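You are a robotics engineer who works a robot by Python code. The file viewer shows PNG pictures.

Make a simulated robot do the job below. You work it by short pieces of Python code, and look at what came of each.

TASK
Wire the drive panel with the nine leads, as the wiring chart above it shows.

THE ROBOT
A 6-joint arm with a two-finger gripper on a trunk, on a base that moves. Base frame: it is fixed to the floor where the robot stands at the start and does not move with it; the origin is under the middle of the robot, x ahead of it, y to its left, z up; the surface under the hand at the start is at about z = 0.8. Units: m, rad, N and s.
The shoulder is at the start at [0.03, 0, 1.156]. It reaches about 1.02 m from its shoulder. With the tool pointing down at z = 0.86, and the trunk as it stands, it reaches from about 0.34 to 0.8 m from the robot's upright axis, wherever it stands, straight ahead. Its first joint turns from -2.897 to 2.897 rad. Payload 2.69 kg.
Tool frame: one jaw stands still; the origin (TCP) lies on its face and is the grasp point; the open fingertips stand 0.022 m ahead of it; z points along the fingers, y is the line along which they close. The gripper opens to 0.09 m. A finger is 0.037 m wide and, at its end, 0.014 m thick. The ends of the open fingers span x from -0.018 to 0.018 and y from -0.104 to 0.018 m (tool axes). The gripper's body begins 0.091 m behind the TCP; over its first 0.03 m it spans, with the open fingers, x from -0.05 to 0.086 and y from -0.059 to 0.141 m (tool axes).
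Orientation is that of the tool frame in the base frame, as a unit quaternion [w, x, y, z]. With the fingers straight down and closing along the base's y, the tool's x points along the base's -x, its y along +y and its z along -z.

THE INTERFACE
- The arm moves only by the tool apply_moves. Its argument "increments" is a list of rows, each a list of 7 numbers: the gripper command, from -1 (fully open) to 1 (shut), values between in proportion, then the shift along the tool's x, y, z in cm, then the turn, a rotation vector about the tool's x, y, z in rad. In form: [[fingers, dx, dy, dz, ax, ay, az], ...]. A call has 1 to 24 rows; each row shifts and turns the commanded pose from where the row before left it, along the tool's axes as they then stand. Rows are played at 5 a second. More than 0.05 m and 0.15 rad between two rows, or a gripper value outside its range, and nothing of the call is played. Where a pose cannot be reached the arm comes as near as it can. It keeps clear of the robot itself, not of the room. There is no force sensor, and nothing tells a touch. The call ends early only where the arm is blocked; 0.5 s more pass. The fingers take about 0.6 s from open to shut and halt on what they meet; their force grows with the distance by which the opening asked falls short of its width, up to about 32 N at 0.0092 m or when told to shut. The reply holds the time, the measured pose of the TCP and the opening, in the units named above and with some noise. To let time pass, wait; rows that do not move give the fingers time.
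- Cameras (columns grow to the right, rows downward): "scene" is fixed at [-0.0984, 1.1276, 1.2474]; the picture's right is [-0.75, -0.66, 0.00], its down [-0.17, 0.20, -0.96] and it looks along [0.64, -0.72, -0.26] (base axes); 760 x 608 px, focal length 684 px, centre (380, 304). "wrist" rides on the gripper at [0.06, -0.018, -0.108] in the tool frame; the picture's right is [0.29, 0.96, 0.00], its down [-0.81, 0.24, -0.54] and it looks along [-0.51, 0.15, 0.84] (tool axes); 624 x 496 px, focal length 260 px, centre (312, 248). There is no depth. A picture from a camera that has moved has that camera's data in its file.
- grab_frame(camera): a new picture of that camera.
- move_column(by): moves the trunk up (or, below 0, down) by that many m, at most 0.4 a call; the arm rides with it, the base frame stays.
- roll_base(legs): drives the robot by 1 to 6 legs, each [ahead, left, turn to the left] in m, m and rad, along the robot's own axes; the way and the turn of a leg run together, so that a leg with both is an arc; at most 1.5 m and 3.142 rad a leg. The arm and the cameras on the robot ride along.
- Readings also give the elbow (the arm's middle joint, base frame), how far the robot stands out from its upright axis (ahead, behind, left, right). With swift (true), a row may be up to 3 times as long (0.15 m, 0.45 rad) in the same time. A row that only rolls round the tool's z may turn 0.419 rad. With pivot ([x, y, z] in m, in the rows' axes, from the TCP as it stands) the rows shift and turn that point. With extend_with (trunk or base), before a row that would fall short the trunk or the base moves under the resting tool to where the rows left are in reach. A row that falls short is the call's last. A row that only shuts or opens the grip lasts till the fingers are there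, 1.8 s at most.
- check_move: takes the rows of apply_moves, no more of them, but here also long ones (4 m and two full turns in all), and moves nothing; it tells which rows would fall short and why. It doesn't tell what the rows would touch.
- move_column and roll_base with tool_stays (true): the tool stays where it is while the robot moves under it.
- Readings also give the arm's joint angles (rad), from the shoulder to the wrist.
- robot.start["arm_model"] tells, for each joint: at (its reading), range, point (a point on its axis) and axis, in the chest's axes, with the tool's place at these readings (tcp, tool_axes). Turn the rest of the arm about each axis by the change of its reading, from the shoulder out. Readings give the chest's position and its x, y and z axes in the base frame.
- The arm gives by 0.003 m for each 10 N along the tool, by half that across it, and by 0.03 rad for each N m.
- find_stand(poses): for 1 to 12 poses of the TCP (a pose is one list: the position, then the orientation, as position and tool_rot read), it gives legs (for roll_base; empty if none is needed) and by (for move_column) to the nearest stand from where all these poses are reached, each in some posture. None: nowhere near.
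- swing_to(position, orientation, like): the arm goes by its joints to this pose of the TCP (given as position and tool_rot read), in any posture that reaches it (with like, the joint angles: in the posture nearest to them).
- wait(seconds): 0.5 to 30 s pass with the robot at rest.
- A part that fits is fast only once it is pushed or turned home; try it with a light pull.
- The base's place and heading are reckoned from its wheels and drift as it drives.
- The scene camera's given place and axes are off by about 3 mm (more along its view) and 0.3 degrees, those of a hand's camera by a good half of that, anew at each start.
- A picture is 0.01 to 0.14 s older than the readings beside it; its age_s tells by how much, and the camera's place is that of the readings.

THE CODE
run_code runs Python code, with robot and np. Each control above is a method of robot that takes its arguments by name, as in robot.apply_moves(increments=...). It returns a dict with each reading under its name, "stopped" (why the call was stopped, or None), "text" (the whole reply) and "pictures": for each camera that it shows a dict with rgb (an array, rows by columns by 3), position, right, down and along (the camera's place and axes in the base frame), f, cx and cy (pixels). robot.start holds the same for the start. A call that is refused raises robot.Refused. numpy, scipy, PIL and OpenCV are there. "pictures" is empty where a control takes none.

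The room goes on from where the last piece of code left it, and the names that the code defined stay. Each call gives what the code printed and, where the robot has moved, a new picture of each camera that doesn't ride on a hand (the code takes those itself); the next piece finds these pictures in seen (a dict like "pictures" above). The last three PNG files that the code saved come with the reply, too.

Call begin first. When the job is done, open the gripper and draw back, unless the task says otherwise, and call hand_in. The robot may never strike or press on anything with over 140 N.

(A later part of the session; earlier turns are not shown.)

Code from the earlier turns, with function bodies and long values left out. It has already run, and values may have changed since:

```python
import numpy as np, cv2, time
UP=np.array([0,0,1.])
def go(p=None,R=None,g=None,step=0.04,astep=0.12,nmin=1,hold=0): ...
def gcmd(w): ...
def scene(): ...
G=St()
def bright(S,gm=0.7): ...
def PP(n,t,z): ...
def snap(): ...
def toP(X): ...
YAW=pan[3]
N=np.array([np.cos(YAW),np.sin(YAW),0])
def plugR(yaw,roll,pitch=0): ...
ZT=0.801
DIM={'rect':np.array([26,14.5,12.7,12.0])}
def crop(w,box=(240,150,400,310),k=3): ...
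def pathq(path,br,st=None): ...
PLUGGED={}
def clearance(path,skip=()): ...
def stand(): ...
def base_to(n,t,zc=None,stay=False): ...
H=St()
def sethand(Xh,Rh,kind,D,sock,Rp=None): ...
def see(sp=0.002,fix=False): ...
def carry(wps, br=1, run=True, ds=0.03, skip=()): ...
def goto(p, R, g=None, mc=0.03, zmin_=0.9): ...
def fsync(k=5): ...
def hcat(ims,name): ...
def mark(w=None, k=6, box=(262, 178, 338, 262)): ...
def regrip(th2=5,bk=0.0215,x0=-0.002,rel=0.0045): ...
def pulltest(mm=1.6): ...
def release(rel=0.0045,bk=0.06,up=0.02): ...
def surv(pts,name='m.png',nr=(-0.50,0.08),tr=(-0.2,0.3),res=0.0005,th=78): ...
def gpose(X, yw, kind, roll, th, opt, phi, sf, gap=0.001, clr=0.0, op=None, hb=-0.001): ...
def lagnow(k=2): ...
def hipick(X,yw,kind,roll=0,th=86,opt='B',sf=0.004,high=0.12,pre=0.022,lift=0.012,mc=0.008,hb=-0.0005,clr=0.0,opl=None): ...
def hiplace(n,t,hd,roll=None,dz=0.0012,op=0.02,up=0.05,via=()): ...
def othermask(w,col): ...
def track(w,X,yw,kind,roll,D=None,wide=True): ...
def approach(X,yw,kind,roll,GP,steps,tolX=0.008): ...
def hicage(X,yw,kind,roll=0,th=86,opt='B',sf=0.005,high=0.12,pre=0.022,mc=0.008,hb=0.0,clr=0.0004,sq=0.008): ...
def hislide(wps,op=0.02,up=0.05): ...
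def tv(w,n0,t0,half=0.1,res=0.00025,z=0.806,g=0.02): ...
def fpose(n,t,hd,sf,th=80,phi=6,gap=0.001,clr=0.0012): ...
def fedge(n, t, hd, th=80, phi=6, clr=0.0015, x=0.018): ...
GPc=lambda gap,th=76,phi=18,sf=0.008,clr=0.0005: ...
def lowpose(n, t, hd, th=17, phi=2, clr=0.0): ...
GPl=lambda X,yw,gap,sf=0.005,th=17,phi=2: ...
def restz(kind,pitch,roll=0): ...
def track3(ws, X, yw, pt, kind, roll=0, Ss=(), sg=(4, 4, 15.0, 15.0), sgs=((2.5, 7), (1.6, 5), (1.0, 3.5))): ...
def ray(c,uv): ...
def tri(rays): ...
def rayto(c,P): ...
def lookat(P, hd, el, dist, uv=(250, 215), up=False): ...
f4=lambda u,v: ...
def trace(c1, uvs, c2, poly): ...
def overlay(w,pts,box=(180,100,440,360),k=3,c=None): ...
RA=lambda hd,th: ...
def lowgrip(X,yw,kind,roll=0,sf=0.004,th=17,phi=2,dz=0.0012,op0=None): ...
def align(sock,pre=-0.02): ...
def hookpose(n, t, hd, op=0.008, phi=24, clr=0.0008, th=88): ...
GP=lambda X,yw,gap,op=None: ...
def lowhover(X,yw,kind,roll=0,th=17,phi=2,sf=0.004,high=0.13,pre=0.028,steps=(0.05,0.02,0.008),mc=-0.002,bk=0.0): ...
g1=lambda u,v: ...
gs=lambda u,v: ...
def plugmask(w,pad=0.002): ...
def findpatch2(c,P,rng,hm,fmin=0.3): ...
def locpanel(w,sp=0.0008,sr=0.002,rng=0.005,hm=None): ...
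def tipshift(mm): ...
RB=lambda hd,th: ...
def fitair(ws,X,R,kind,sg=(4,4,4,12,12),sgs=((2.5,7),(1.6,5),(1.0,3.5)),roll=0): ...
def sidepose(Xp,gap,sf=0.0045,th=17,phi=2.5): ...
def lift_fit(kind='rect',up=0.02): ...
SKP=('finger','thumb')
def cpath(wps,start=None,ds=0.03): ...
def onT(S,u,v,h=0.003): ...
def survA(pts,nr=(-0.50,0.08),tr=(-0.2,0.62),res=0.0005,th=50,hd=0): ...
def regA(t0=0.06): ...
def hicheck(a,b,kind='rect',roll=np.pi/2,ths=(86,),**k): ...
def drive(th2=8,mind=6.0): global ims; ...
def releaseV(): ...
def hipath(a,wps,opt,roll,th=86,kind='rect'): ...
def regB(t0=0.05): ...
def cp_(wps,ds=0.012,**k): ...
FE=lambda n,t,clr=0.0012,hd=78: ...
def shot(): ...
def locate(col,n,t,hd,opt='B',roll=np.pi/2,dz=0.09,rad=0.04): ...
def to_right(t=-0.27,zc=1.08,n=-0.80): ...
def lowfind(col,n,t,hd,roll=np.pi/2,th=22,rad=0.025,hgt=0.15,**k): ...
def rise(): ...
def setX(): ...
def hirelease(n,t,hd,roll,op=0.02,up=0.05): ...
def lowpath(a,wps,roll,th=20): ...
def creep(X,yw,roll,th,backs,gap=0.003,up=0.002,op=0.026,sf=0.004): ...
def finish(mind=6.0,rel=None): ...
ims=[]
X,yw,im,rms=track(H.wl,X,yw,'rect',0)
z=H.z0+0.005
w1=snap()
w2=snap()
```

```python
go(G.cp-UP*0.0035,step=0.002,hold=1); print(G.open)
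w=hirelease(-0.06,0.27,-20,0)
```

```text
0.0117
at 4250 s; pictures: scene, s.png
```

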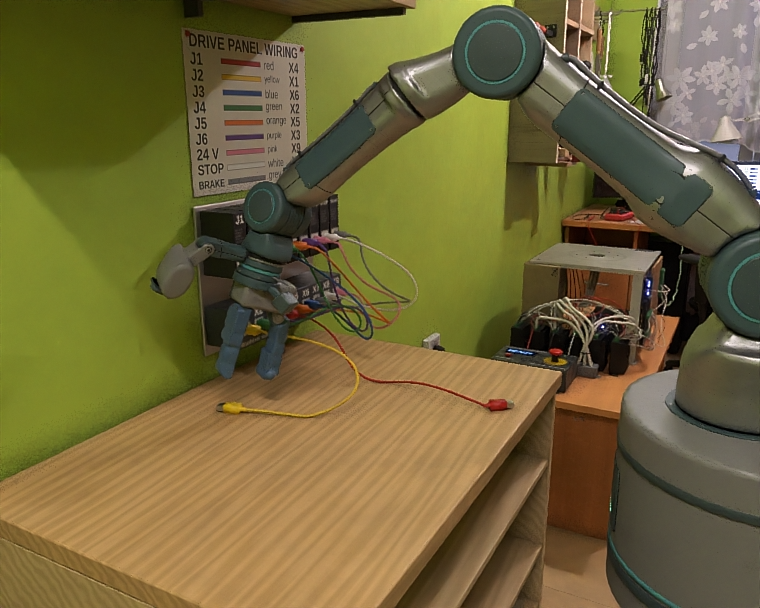

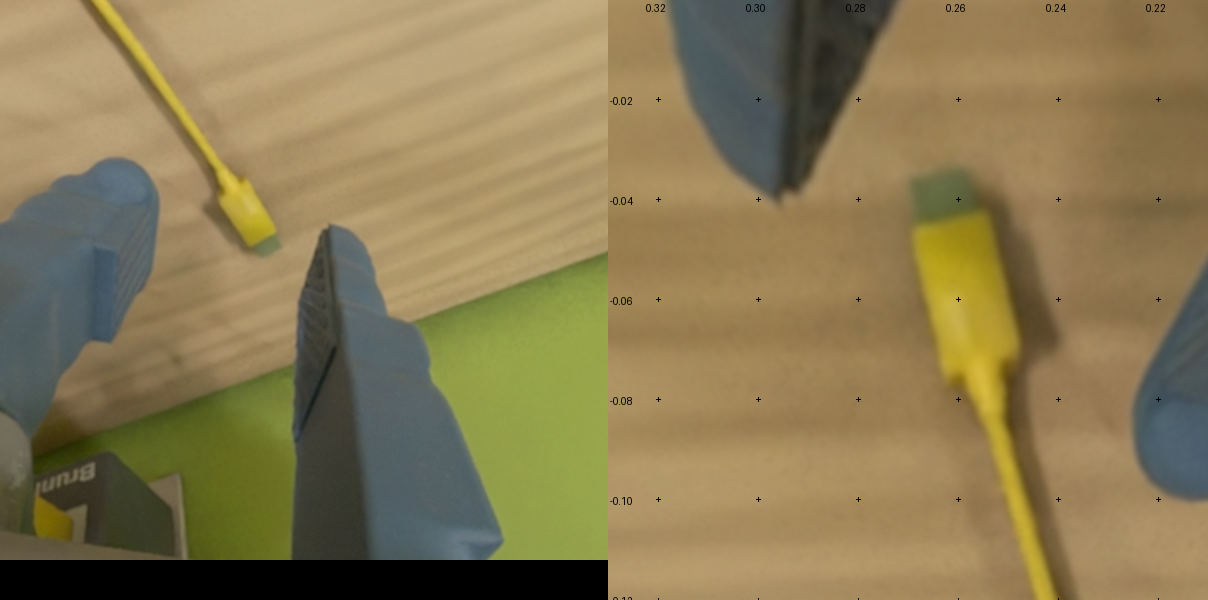

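```python
Xy,yy,im,rms=track(w,PP(-0.044,0.261,ZT+0.0064),YAW+np.radians(12),'rect',0); print(toP(Xy),np.degrees(yy-YAW),rms); im.save('f.png')
wpJ=[(-0.06,0.26,0.9,10,0,0),(-0.08,0.17,1.02,0,0,0),(-0.04,0.108,1.0146,0,0,0),(0,0.108,1.0146,0,0,0)]
pl=lowpath((-0.044,0.261,12),wpJ,0,21)+lowpath((-0.044,0.261,12),[(0,0.108,1.0146,0,0,0)],0,8)[-1:]
pl2=lowpath((-0.044,0.28,24),wpJ,0,21)
print(clearance(pl,SKP+('block',)),clearance(pl,SKP))
for t_ in (-0.28,-0.24,-0.2,-0.15,-0.1): print(t_,[(zc,round(float(pathq(pl,1,(-0.78,t_,zc))[0]),2),round(float(pathq(pl2,1,(-0.78,t_,zc))[0]),2)) for zc in (0.98,1.05,1.1)])
```

```text
[-0.0485  0.2614  0.8074] 14.024113817769221 0.27784141919905236
(0.024, 'body/table') (0.0085, 'block/table')
-0.28 [(0.98, 0.48, 0.29), (1.05, 0.51, 0.36), (1.1, 0.54, 0.32)]
-0.24 [(0.98, 0.47, 0.29), (1.05, 0.51, 0.22), (1.1, 0.52, 0.2)]
-0.2 [(0.98, 0.44, 0.16), (1.05, 0.47, 0.11), (1.1, 0.43, 0.09)]
-0.15 [(0.98, 0.4, 0.01), (1.05, 0.35, -0.02), (1.1, 0.32, -0.03)]
-0.1 [(0.98, 0.27, -0.12), (1.05, 0.22, -0.13), (1.1, 0.2, -0.14)]
at 4250 s; pictures: f.png
```

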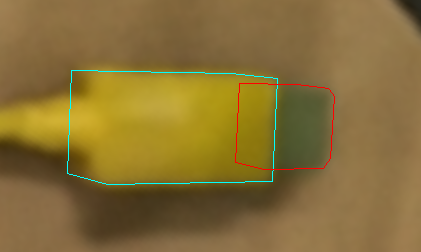

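```python
to_right(t=-0.27,zc=1.05,n=-0.785)
```

```text
[-0.7844 -0.2677  1.0588] [-0.3073 -0.018   1.1183]
drift mm [ 0.8 -4. ] mrad 0.8 [22, 23] [ 0.3  0.3 -1.1 -1.3 -0.3 -0.4 -0.3 -0.3  0.7 -1.2 -2.7  0.6]
at 4267 s; pictures: scene
```

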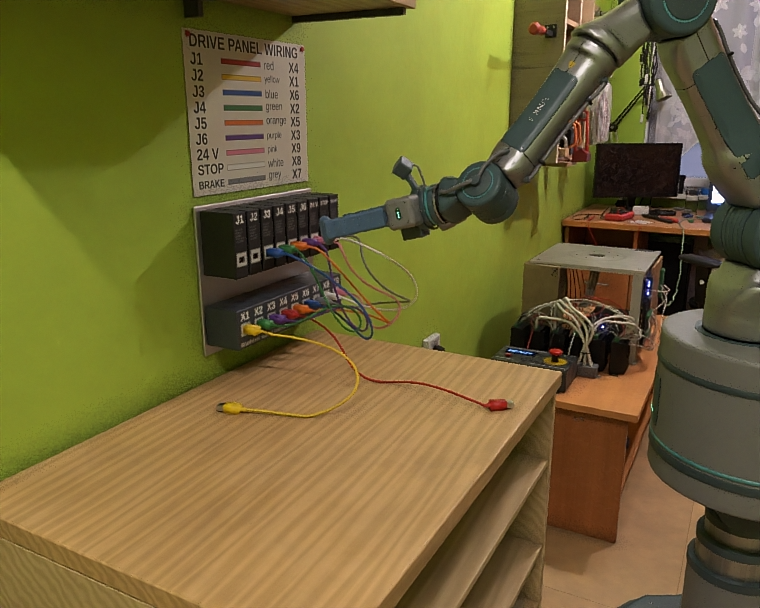

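```python
H.col='yellow'
goto(PP(-0.14,0.24,1.07),RA(5,25),g=gcmd(0.05))
a=plugR(YAW+np.radians(13),0)[:,0]
goto(PP(-0.047,0.261,ZT+0.15)-a*0.05,RA(10,35),g=gcmd(0.05)); w=snap()
X0_,y0_,im,rms=track(w,PP(-0.047,0.261,ZT+0.0064),YAW+np.radians(13),'rect',0); print(toP(X0_),np.degrees(y0_-YAW).round(1),round(rms,2))
X_,y_=lowhover(X0_,y0_,'rect',0,th=22,phi=2,sf=0.004,pre=0.032,high=0.09,bk=0.01,steps=(0.05,0.035,0.02))
```

```text
[-0.0481  0.262   0.8074] 14.0 0.28
margin 0.51 (0.0104, 'block/table')
0.05 [-0.0487  0.2614  0.8074] 13.6 0.19
0.035 [-0.0499  0.2623  0.8074] 11.5 0.24
0.02 [-0.0497  0.2606  0.8074] 12.3 0.34
at 4273 s; pictures: scene, f.png, w.png
```

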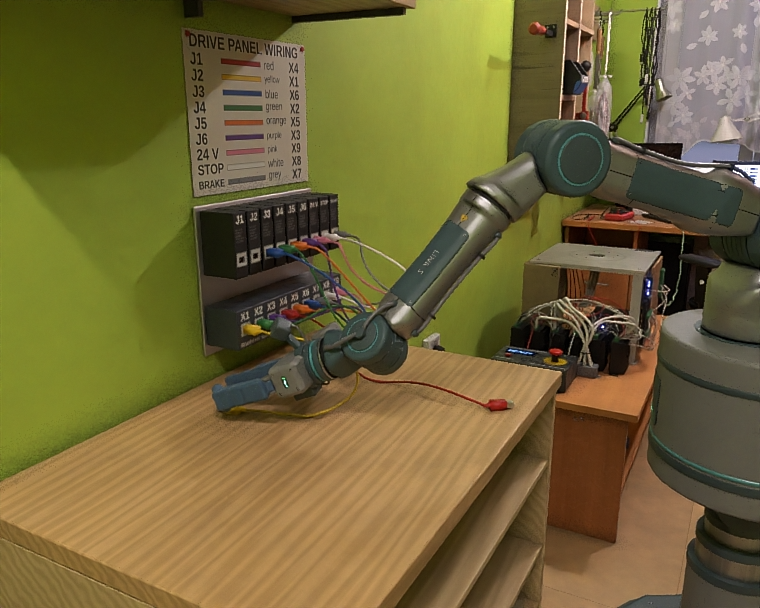

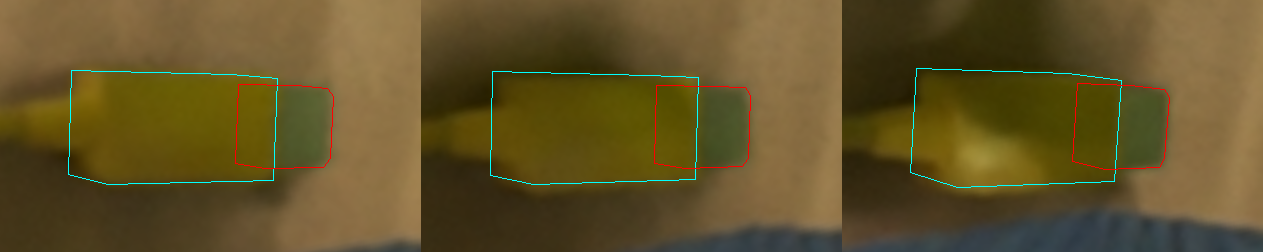

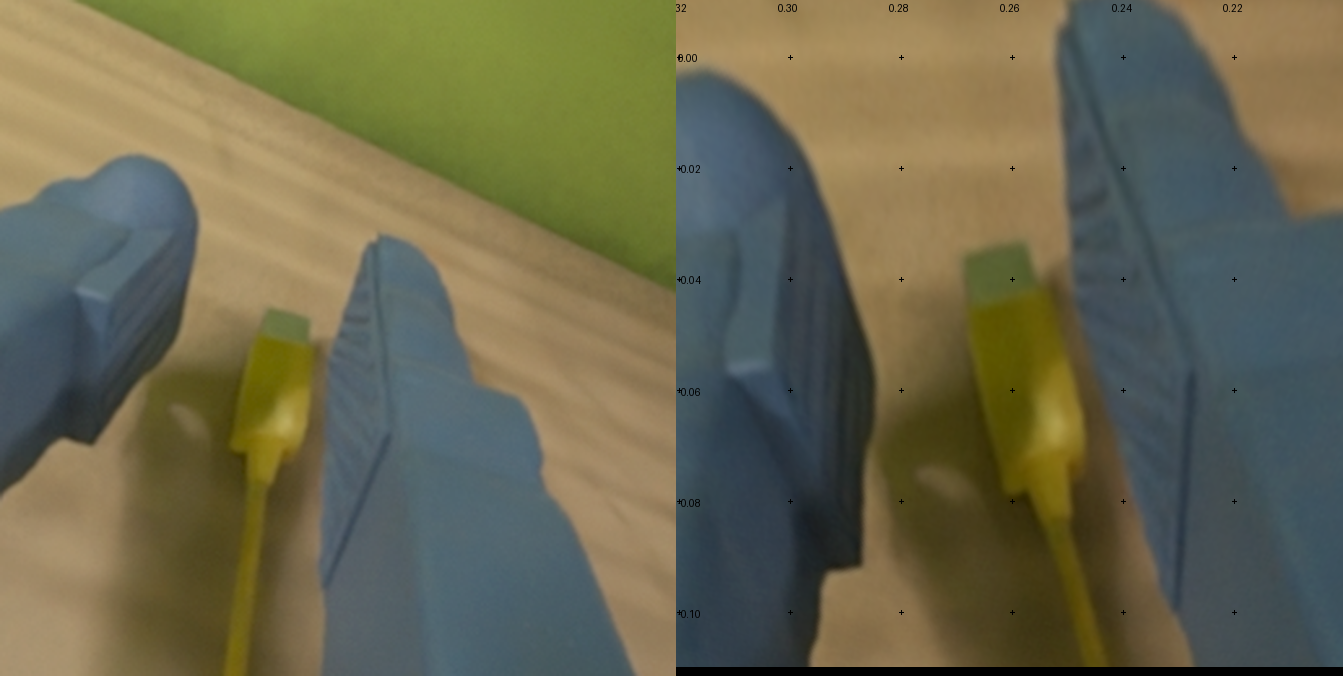

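```python
X_,y_=lowhover(X_,y_,'rect',0,th=22,phi=2,sf=0.0035,pre=0.028,high=0,steps=(0.011,0.006,0.003))
```

```text
margin 0.57 (0.0104, 'block/table')
0.011 [-0.0509  0.2629  0.8074] 12.0 0.21
0.006 [-0.0484  0.262   0.8074] 14.1 0.25
0.003 [-0.0497  0.2622  0.8074] 14.6 0.2
at 4275 s; pictures: scene, f.png, w.png
```

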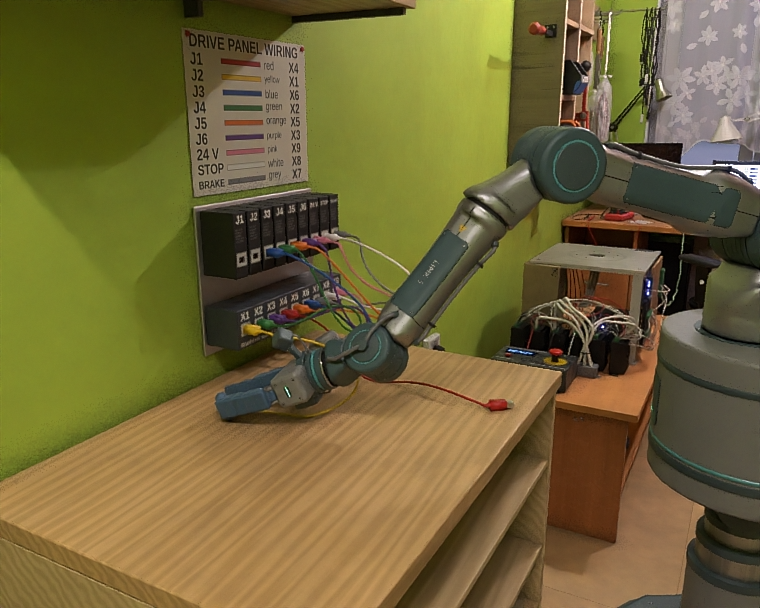

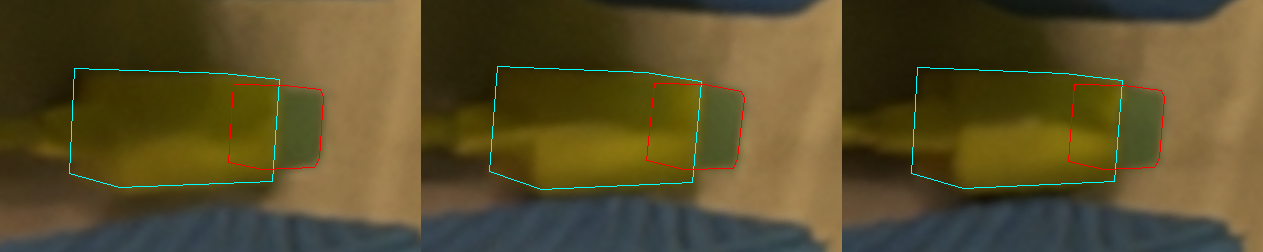

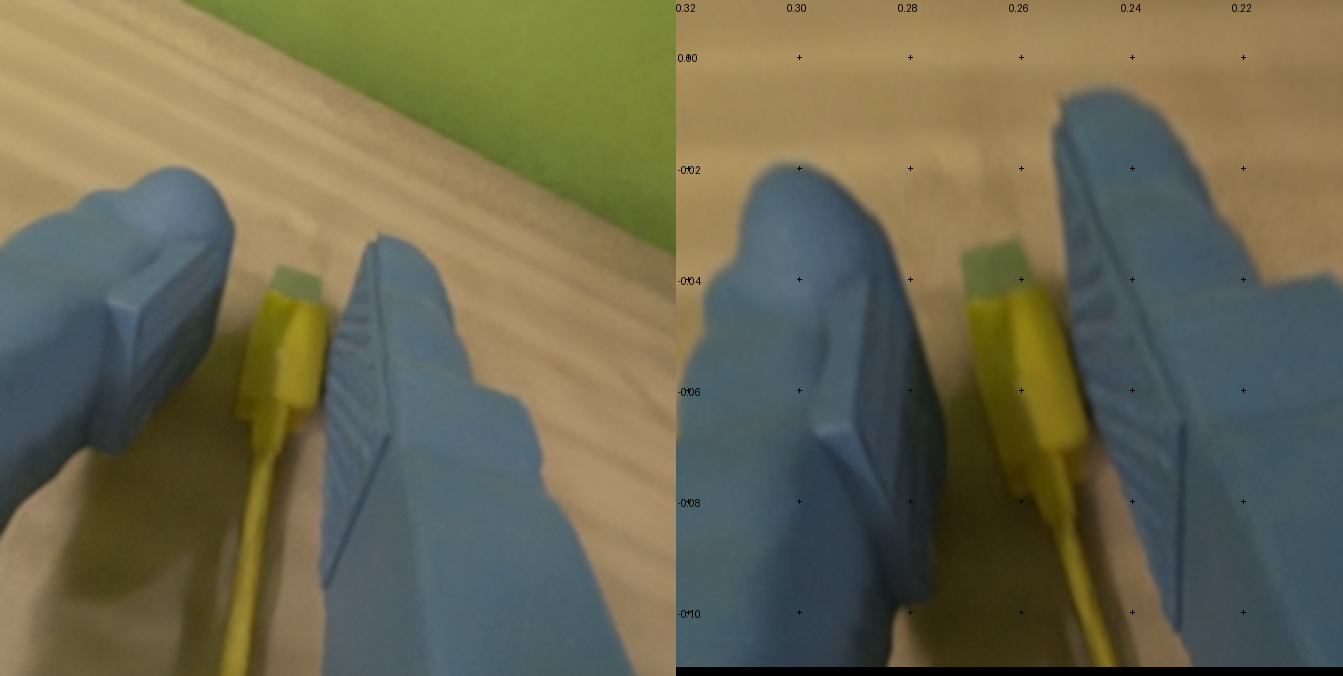

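```python
lowgrip(X_,y_,'rect',0,sf=0.003,th=21,dz=0.0015)
if G.open>0.009: lift_fit()
print((H.X0*1000).round(1))
```

```text
lag [1.  2.7 1.3] at [ 0.5 -1.6 -0.8]
[0.016, 0.0146, 0.0138]
open 0.0138 fit [ 0.21 -0.97  0.18 -1.41 -0.35 -0.14] [-5.5 -8.  27.7]
[-5.4 -7.  27.4]
at 4284 s; pictures: scene, f.png, w.png
```

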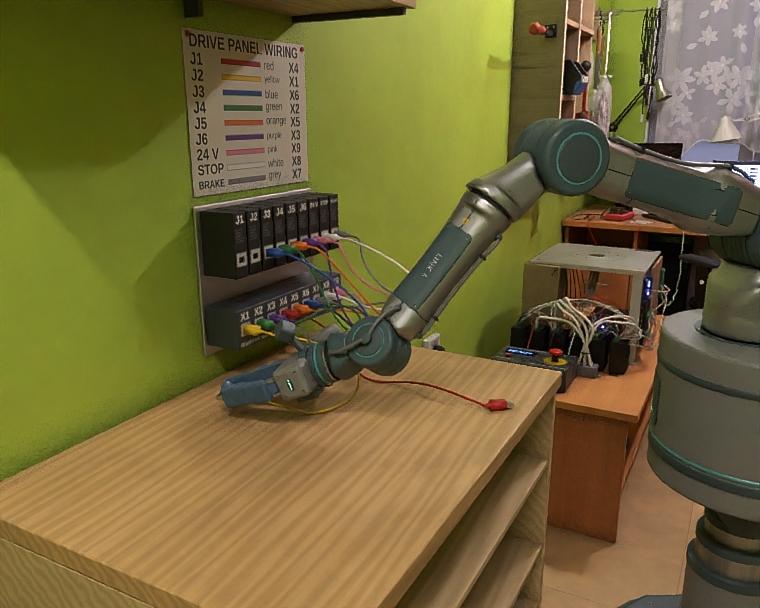

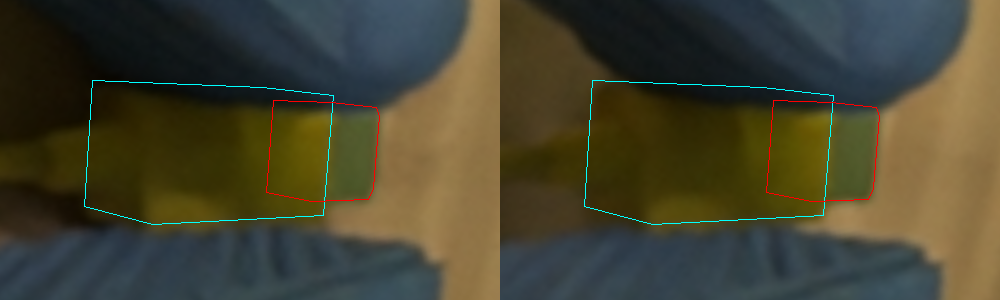

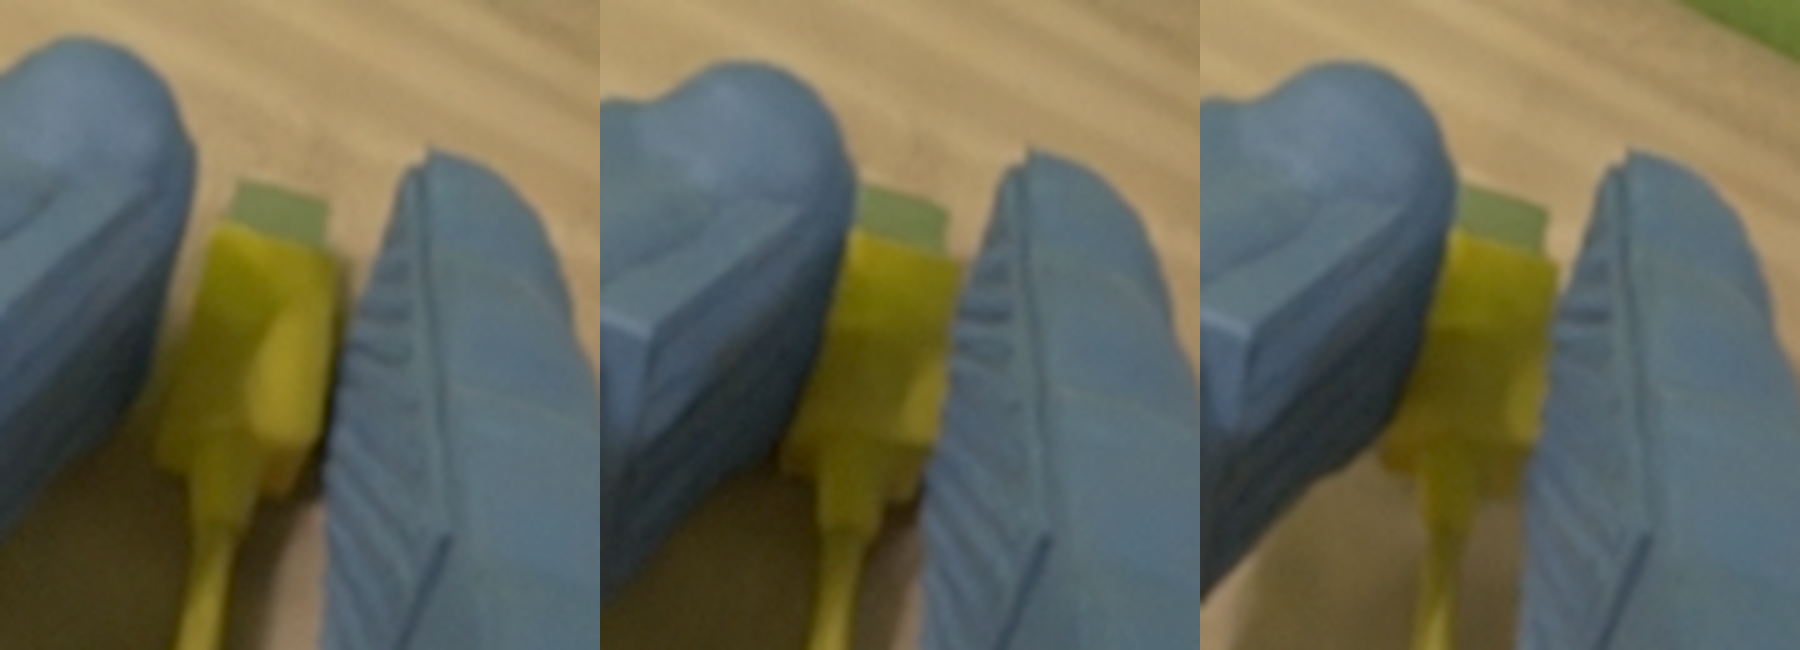

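```python
H.X=np.array([-0.0057,-0.0075,0.0277]); H.R=H.R0.copy(); H.Wd=0.0145
carry([(-0.055,0.265,0.88,12,0,0),(-0.07,0.25,1.0,5,0,0),(-0.07,0.19,1.05,0,0,0),(-0.06,0.115,1.05,0,0,0),(-0.04,0.1083,1.0146,0,0,0)],skip=SKP+('block',),ds=0.012)
sethand(H.X,H.R,'rect',DIM['rect'],'J2',plugR(YAW,0)); H.Wd=0.0145
print(see(0.004,True)); print(see(0.004,True)); S=scene()
hcat([mark(k=4),crop(bright(H.w,0.7),(120,60,500,400),2)],'w.png'); crop(S,(180,160,480,400),4).save('s.png')
```

```text
margin 0.56 (0.0412, 'body/table')
tip [-25.7   1.9   0.1] lag [0.5 3.1 0. ] rot [-9. -3.  2.] k 15 rms 0.08 open 0.0138
tip [-25.7   1.9   0.1] lag [0.5 3.1 0. ] rot [-9. -3.  2.] k 15 rms 0.07 open 0.0138
at 4291 s; pictures: scene, w.png, s.png
```

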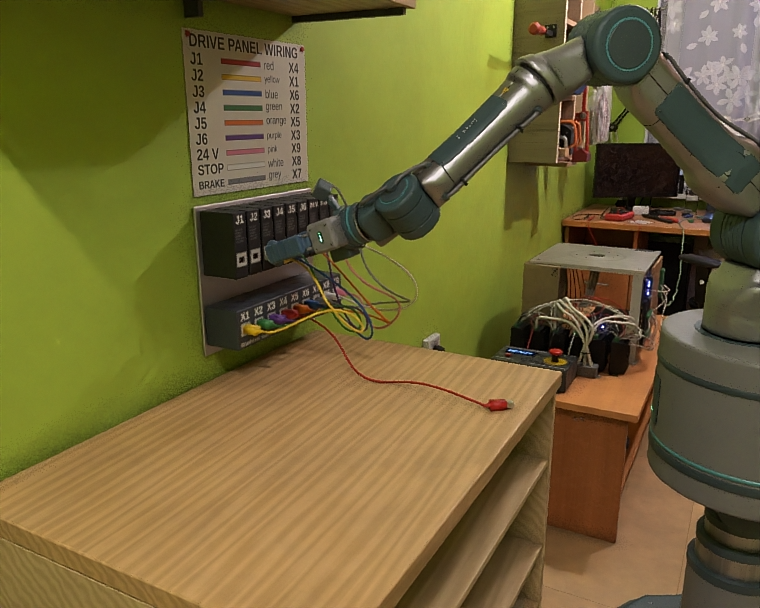

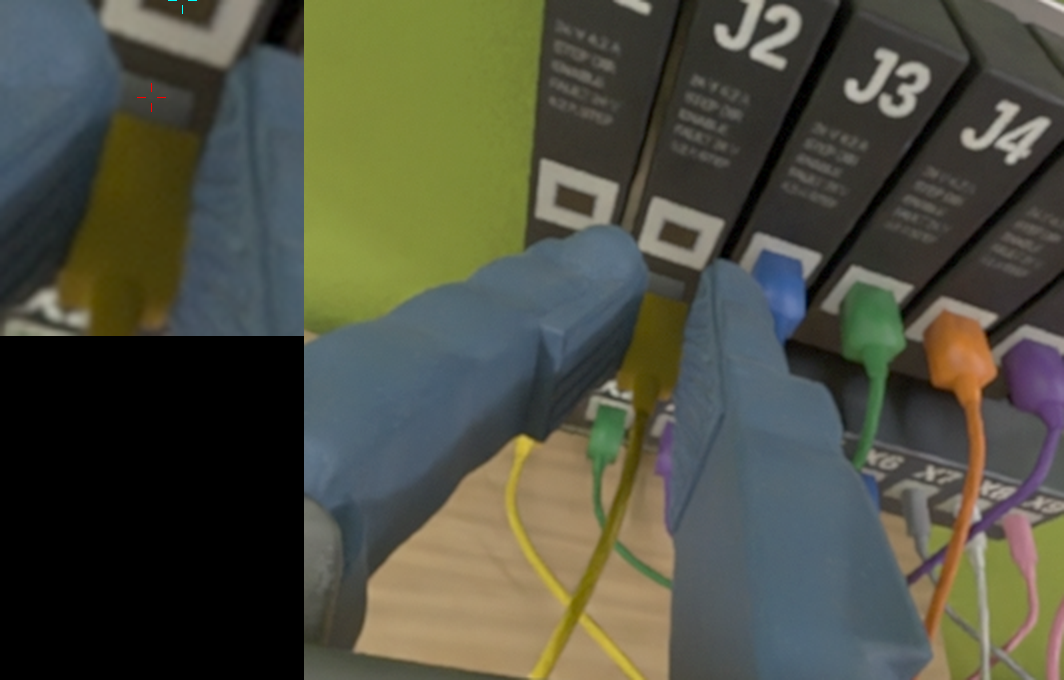

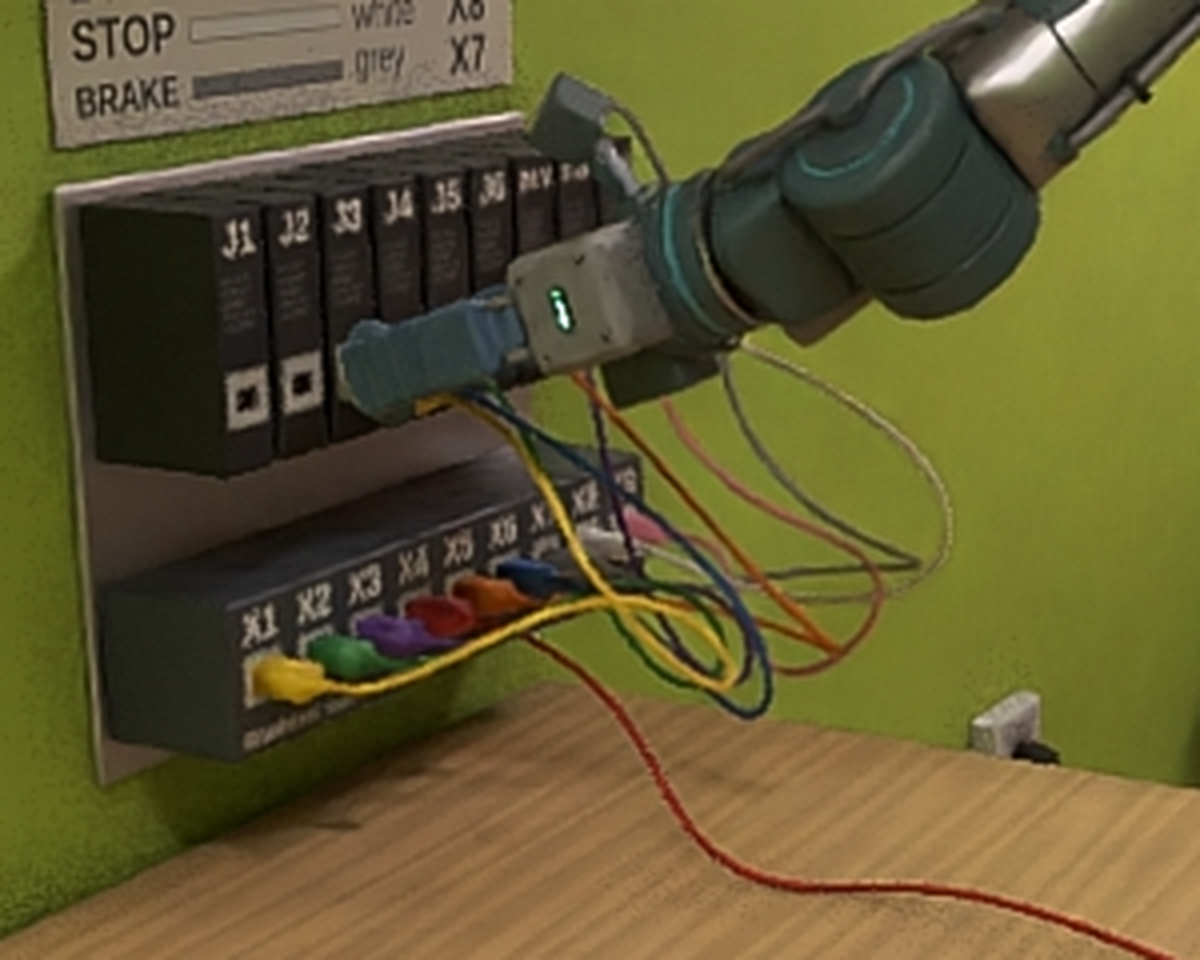

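```python
align('J2')
```

```text
tip [-19.3   0.4   0.5] lag [2.4 2.7 0.5] rot [-9. -2.  3.] k 14 rms 0.08 open 0.0138
2 tip [-8.2  0.3  0.1] lag [2.3 3.  0.7] rot [-8. -3.  3.] k 13 rms 0.09 open 0.0138
4 tip [-3.9  0.   0.2] lag [1.7 2.5 0.5] rot [-8. -2.  3.] k 11 rms 0.06 open 0.0138
at 4297 s; pictures: scene, w.png
```

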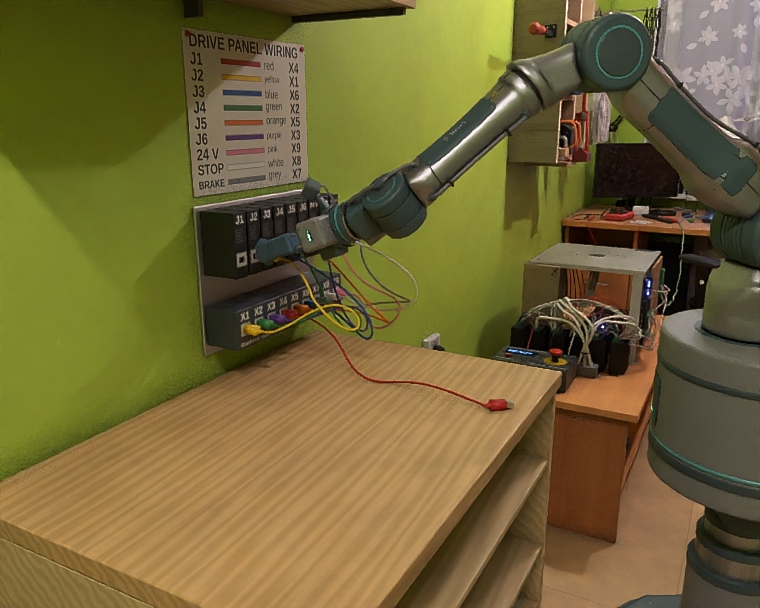

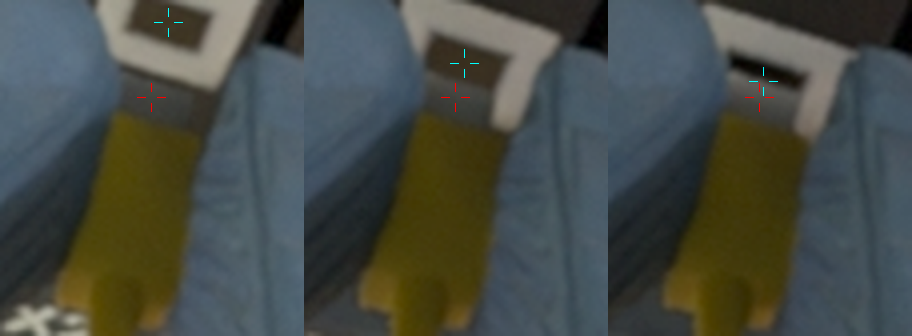

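```python
def relU():
    release(); w=snap(); hcat([crop(bright(H.wend,0.7),(150,100,450,400),2.6),crop(bright(w,0.7),(150,100,450,400),2.6)],'w.png'); print(PLUGGED)
print(finish(5.0,relU))
```

```text
tip [-1.  -0.2  0.5] lag [2.6 2.3 0.8] rot [-8. -3.  4.] k 11 rms 0.04 open 0.0138 dlag [ 0.9 -0.3  0.3] corner -10.3
tip [0.7 0.  0.5] lag [2.4 2.6 0.9] rot [-9. -0.  2.] k 12 rms 0.06 open 0.0138 dlag [0.6 0.1 0.4] corner -8.5
tip [1.6 0.  0.4] lag [1.2 2.5 0.8] rot [-9. -1.  3.] k 12 rms 0.05 open 0.0138 dlag [-0.5  0.   0.3] corner -7.7
tip [ 3.1 -0.2  0.4] lag [0.7 2.3 0.9] rot [-9.  1.  3.] k 13 rms 0.08 open 0.0138 dlag [-1.  -0.2  0.3] corner -6.1
tip [ 5.5 -0.2  0.4] lag [1.1 2.4 0.8] rot [-8.  0.  2.] k 13 rms 0.07 open 0.0138 dlag [-0.6 -0.1  0.3] corner -3.7
tip [ 6.2 -0.2  0.4] lag [-0.1  2.4  0.9] rot [-9.  1.  3.] k 13 rms 0.07 open 0.0138 dlag [-1.8 -0.2  0.4] corner -3.0
tip [ 7.  -0.1  0.4] lag [-1.3  2.4  0.9] rot [-9.  0.  2.] k 13 rms 0.07 open 0.0138 dlag [-3.1 -0.1  0.3] corner -2.2
tip [7.8 0.1 0.4] lag [-2.5  2.7  0.9] rot [-10.   2.   2.] k 12 rms 0.08 open 0.0138 dlag [-4.2  0.2  0.4] corner -1.4
before closing tip [ 9.1 -0.3 -0. ] lag [ 2.8  2.1 -0.1] rot [-2. -6.  3.] k 12 rms 0.07 open 0.0188
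closed 0.0146 0.0137 tip [8.6 0.2 0.1] lag [2.3 2.6 0.1] rot [-3. -2.  5.] k 13 rms 0.06 open 0.0137 corner -4.9
tip [8.6 0.2 0.1] lag [0.8 2.6 0.1] rot [-3. -2.  5.] k 13 rms 0.06 open 0.0137 dlag [-1.5 -0.   0. ] corner -4.9
tip [8.6 0.2 0.1] lag [-0.7  2.6  0.2] rot [-3. -1.  4.] k 13 rms 0.05 open 0.0137 dlag [-3.   0.1  0. ] corner -4.9
tip [8.6 0.3 0.1] lag [-2.2  2.6  0.2] rot [-4. -1.  5.] k 13 rms 0.06 open 0.0137 dlag [-4.5  0.   0.1] corner -4.9
tip [11.   0.4  0.1] lag [-1.2  2.8  0.1] rot [-4. -1.  5.] k 13 rms 0.06 open 0.0137 dlag [-3.5  0.2  0. ] corner -2.5
tip [12.2  0.3  0. ] lag [-1.6  2.7  0.1] rot [-4. -2.  6.] k 13 rms 0.05 open 0.0137 dlag [-3.9  0.1 -0. ] corner -1.3
tip [12.9  0.3  0. ] lag [-2.3  2.7  0.1] rot [-4. -1.  6.] k 13 rms 0.07 open 0.0137 dlag [-4.6  0.1 -0. ] corner -0.6
tip [13.   0.4  0. ] lag [-3.8  2.8  0.1] rot [-4. -1.  5.] k 13 rms 0.07 open 0.0137 dlag [-6.1  0.2 -0. ] corner -0.5
tip [13.1  0.6 -0. ] lag [-5.1  3.   0.1] rot [-4. -0.  5.] k 13 rms 0.07 open 0.0137 dlag [-7.4  0.4 -0. ] corner -0.3
True
home 13.1, unloaded 13.1, pulled 13.1 dlag [ 1.6  0.4 -0.1]
again home 13.1
0.02159335531840867
{'X8': 'white', 'J8': 'white', 'X7': 'grey', 'J9': 'grey', 'X9': 'pink', 'J7': 'pink', 'X6': 'blue', 'X5': 'orange', 'X4': 'red', 'X3': 'purple', 'J6': 'purple', 'J5': 'orange', 'X2': 'green', 'J4': 'green', 'J3': 'blue', 'X1': 'yellow', 'J2': 'yellow'}
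True
at 4319 s; pictures: scene, f.png, w.png
```

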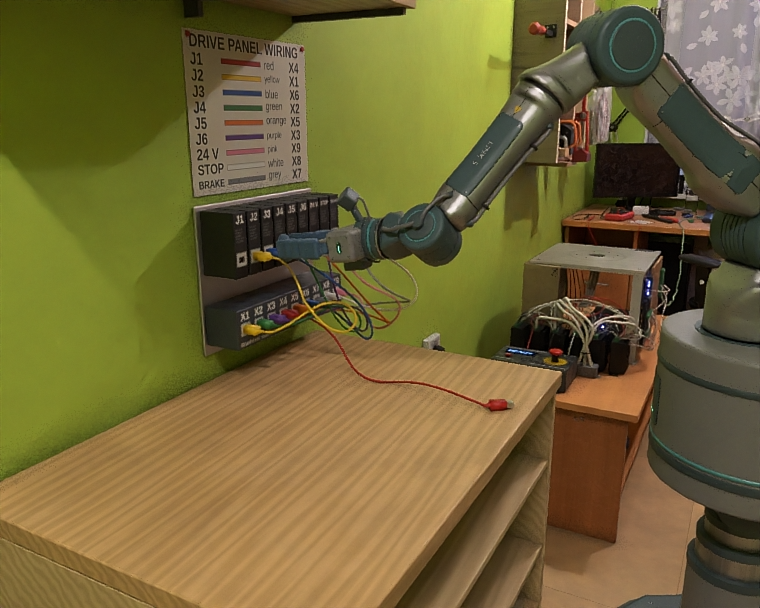

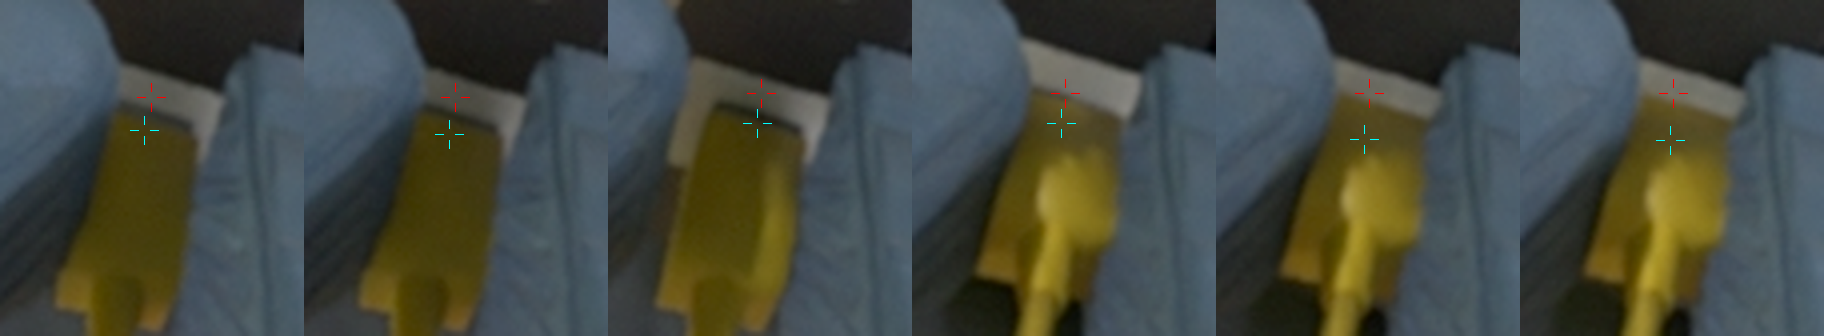

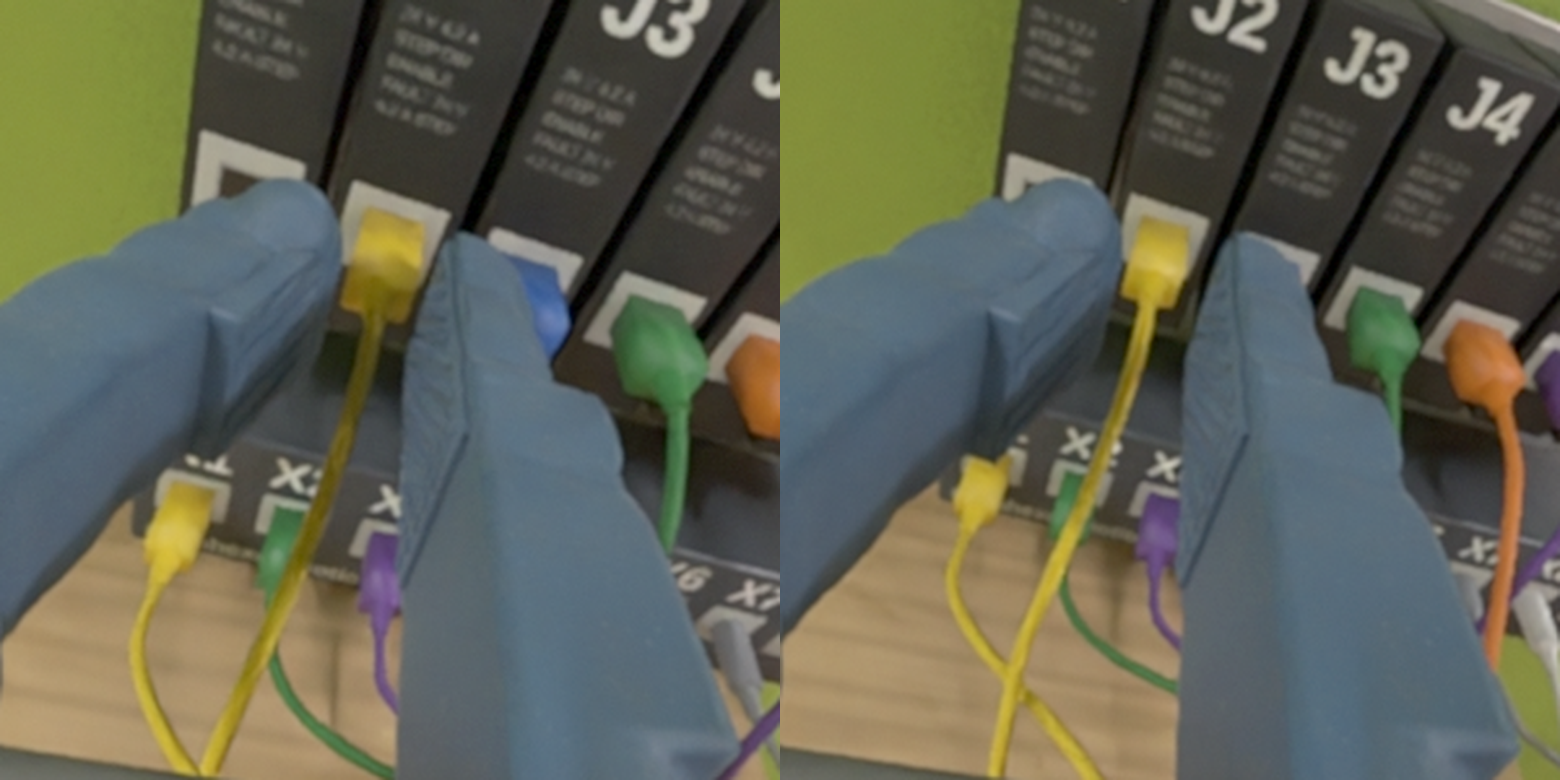

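```python
fsync(); go(G.cp+UP*0.05-N*0.02,step=0.015); go(G.cp+UP*0.07-N*0.08,step=0.02)
goto(PP(-0.30,0.12,1.12),RA(-30,55),g=-1)
goto(PP(-0.39,0.09,0.97),RA(-80,75),g=-1); w=snap(); H.col='red'
S=scene(); print(onT(S,500,405,0.007),onT(S,513,404,0.007),onT(S,488,404,0.007))
hcat([crop(bright(w),(100,30,520,400),1.8),tv(w,-0.40,0.05,0.09,0.00027)],'w.png')
```

```text
resync [0.7 4.  0.7] [ 5.5 -1.8 -2.8]
[-0.4228  0.0514  0.808 ] [-0.4395  0.038   0.808 ] [-0.405   0.0567  0.808 ]
at 4327 s; pictures: scene, w.png
```

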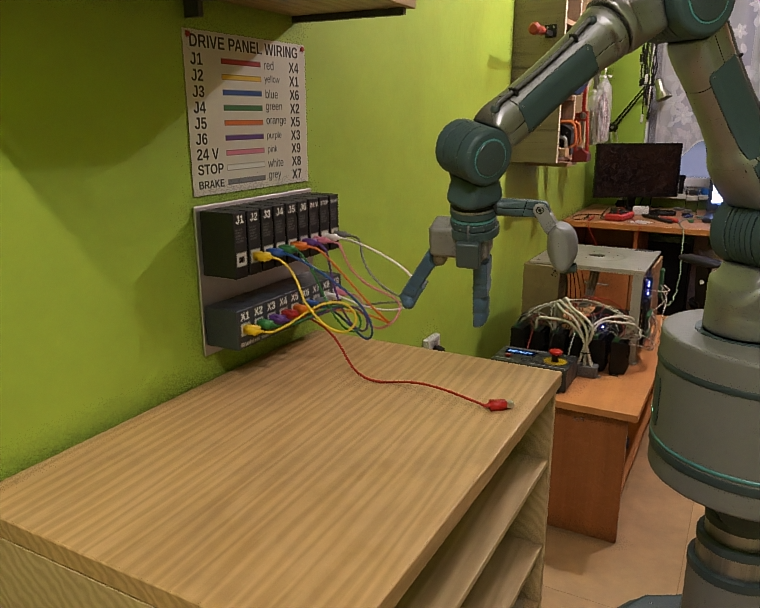

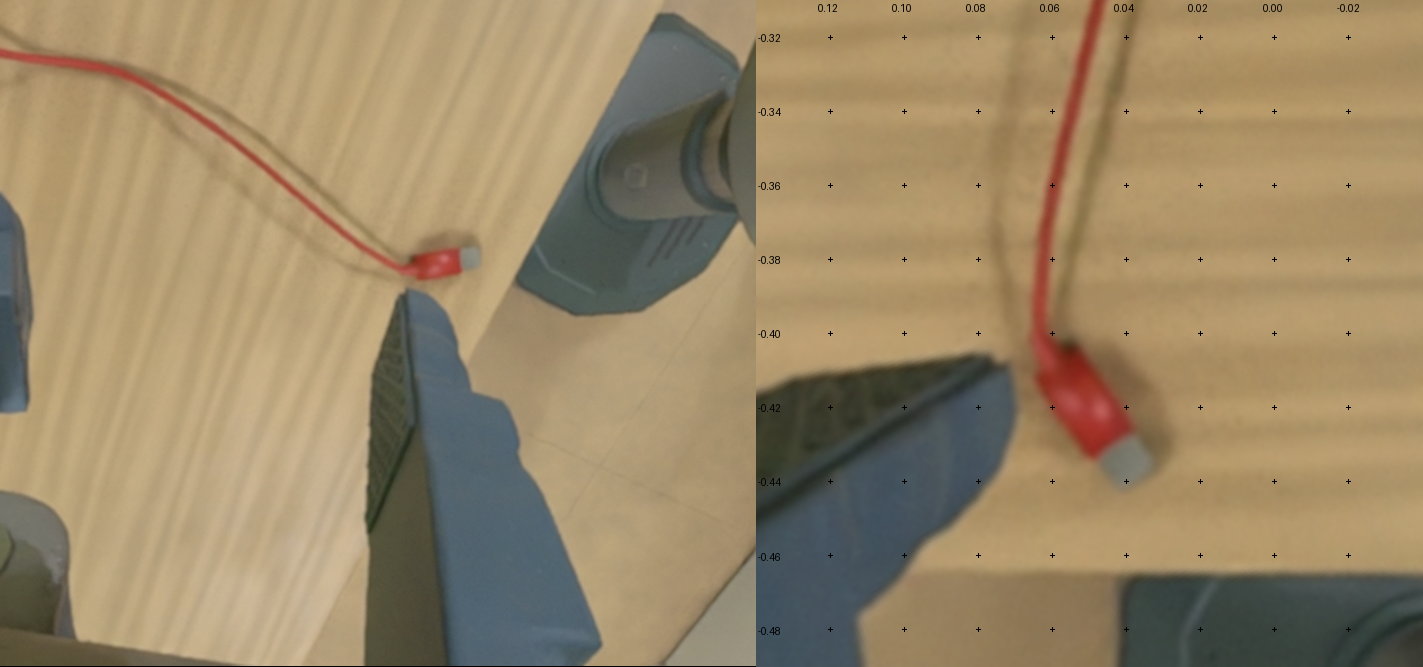

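```python
ims=[]
for roll in (0,np.pi/2):
    Xa,ya,im,rms=track(w,PP(-0.428,0.045,ZT+0.007),YAW+np.radians(-143),'rect',roll); print(roll,toP(Xa),np.degrees(ya-YAW).round(1),round(rms,2)); ims.append(im)
hcat(ims,'f.png')
wpR=[(-0.41,0.05,0.87,-135,90,0),(-0.35,0.06,0.95,-90,90,0),(-0.26,0.09,1.02,-40,80,0),(-0.16,0.13,1.05,-5,25,0),(-0.08,0.1444,1.03,0,0,0),(0.0,0.1444,1.0146,0,0,0)]
pr=lowpath((-0.428,0.045,-143),wpR,np.pi/2,23)+lowpath((-0.428,0.045,-143),[(0,0.1444,1.0146,0,0,0)],np.pi/2,8)[-1:]
print(clearance(pr,SKP+('block',)))
for n_ in (-0.79,-0.85):
  for t_ in (-0.27,-0.2,-0.13,-0.06,0.0): print(n_,t_,[(zc,round(float(pathq(pr,1,(n_,t_,zc))[0]),2)) for zc in (1.05,1.12,1.2,1.28,1.35)])
```

```text
0 [-0.4284  0.0443  0.8074] -144.6 0.31
1.5707963267948966 [-0.428   0.0445  0.8083] -144.3 0.42
(0.0277, 'body/table')
-0.79 -0.27 [(1.05, -0.14), (1.12, -0.08), (1.2, -0.05), (1.28, -9.0), (1.35, -9.0)]
-0.79 -0.2 [(1.05, -0.0), (1.12, 0.09), (1.2, 0.15), (1.28, 0.16), (1.35, -9.0)]
-0.79 -0.13 [(1.05, 0.09), (1.12, 0.19), (1.2, 0.28), (1.28, 0.32), (1.35, 0.23)]
-0.79 -0.06 [(1.05, 0.17), (1.12, 0.28), (1.2, 0.35), (1.28, 0.34), (1.35, 0.31)]
-0.79 0.0 [(1.05, 0.23), (1.12, 0.26), (1.2, 0.24), (1.28, 0.23), (1.35, 0.23)]
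-0.85 -0.27 [(1.05, -0.33), (1.12, -9.0), (1.2, -9.0), (1.28, -9.0), (1.35, -9.0)]
-0.85 -0.2 [(1.05, -0.14), (1.12, -0.05), (1.2, -0.03), (1.28, -9.0), (1.35, -9.0)]
-0.85 -0.13 [(1.05, -0.03), (1.12, 0.06), (1.2, 0.14), (1.28, 0.12), (1.35, -9.0)]
-0.85 -0.06 [(1.05, 0.06), (1.12, 0.16), (1.2, 0.24), (1.28, 0.27), (1.35, 0.15)]
-0.85 0.0 [(1.05, 0.12), (1.12, 0.22), (1.2, 0.23), (1.28, 0.22), (1.35, 0.22)]
at 4327 s; pictures: f.png
```

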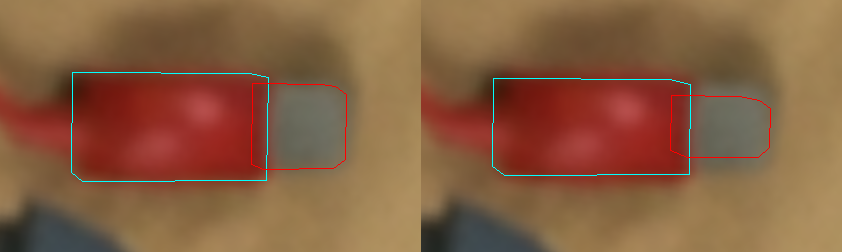

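```python
prf=lowpath((-0.428,0.045,-144),[w_[:4]+(0,0) for w_ in wpR],0,23)+lowpath((-0.428,0.045,-143),[(0,0.1444,1.0146,0,0,0)],0,8)[-1:]
print([(t_,round(float(pathq(prf,1,(-0.785,t_,1.22))[0]),2)) for t_ in (-0.16,-0.13,-0.11,-0.08)])
goto(PP(-0.33,0.05,1.02),RA(-30,50),g=-1)
base_to(-0.785,-0.12,1.22); print(stand(),toP(G.cp))
goto(PP(-0.22,0.15,1.13),RA(0,25),g=-1); regA(0.10)
```

```text
[(-0.16, 0.26), (-0.13, 0.29), (-0.11, 0.25), (-0.08, 0.19)]
[-0.7857 -0.1206  1.2191] [-0.3313  0.1976  1.1802]
drift mm [-0.1  1.1] mrad 2.1 [22, 22] [-0.3  0.2 -0.7  0.4 -0.8 -0.2  0.3 -0.2 -1.8 -1.8 -0.1  0.2]
at 4338 s; pictures: scene
```

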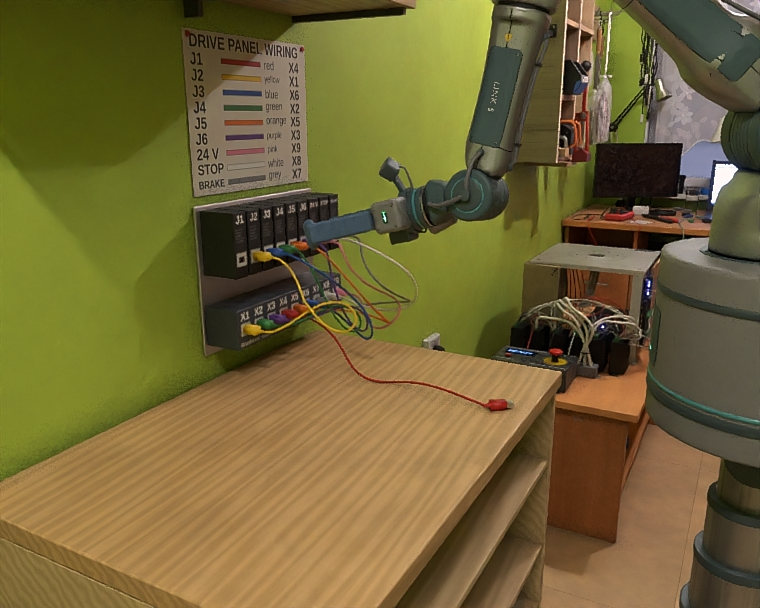

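```python
H.col='red'
goto(PP(-0.28,0.12,1.09),RA(-50,30),g=gcmd(0.05))
goto(PP(-0.36,0.08,1.02),RA(-100,36),g=gcmd(0.05))
a=plugR(YAW+np.radians(-144),0)[:,0]
goto(PP(-0.428,0.045,ZT+0.11)-a*0.03,RA(-144,32),g=gcmd(0.05)); w=snap(); print(G.q.round(2),toP(G.p))
ims=[]
for roll in (0,np.pi/2):
    Xa,ya,im,rms=track(w,PP(-0.428,0.0445,ZT+0.007),YAW+np.radians(-144),'rect',roll); print(roll,toP(Xa),np.degrees(ya-YAW).round(1),round(rms,2)); ims.append(im)
hcat(ims,'f.png'); hcat([crop(bright(w),(150,100,450,400),3)],'w.png')
```

```text
[-0.54  1.15  0.    1.5  -0.09  1.5  -0.04] [-0.4027  0.0622  0.9117]
0 [-0.4303  0.046   0.8074] -144.3 0.35
1.5707963267948966 [-0.4296  0.0464  0.8083] -143.5 0.45
at 4344 s; pictures: scene, f.png, w.png
```

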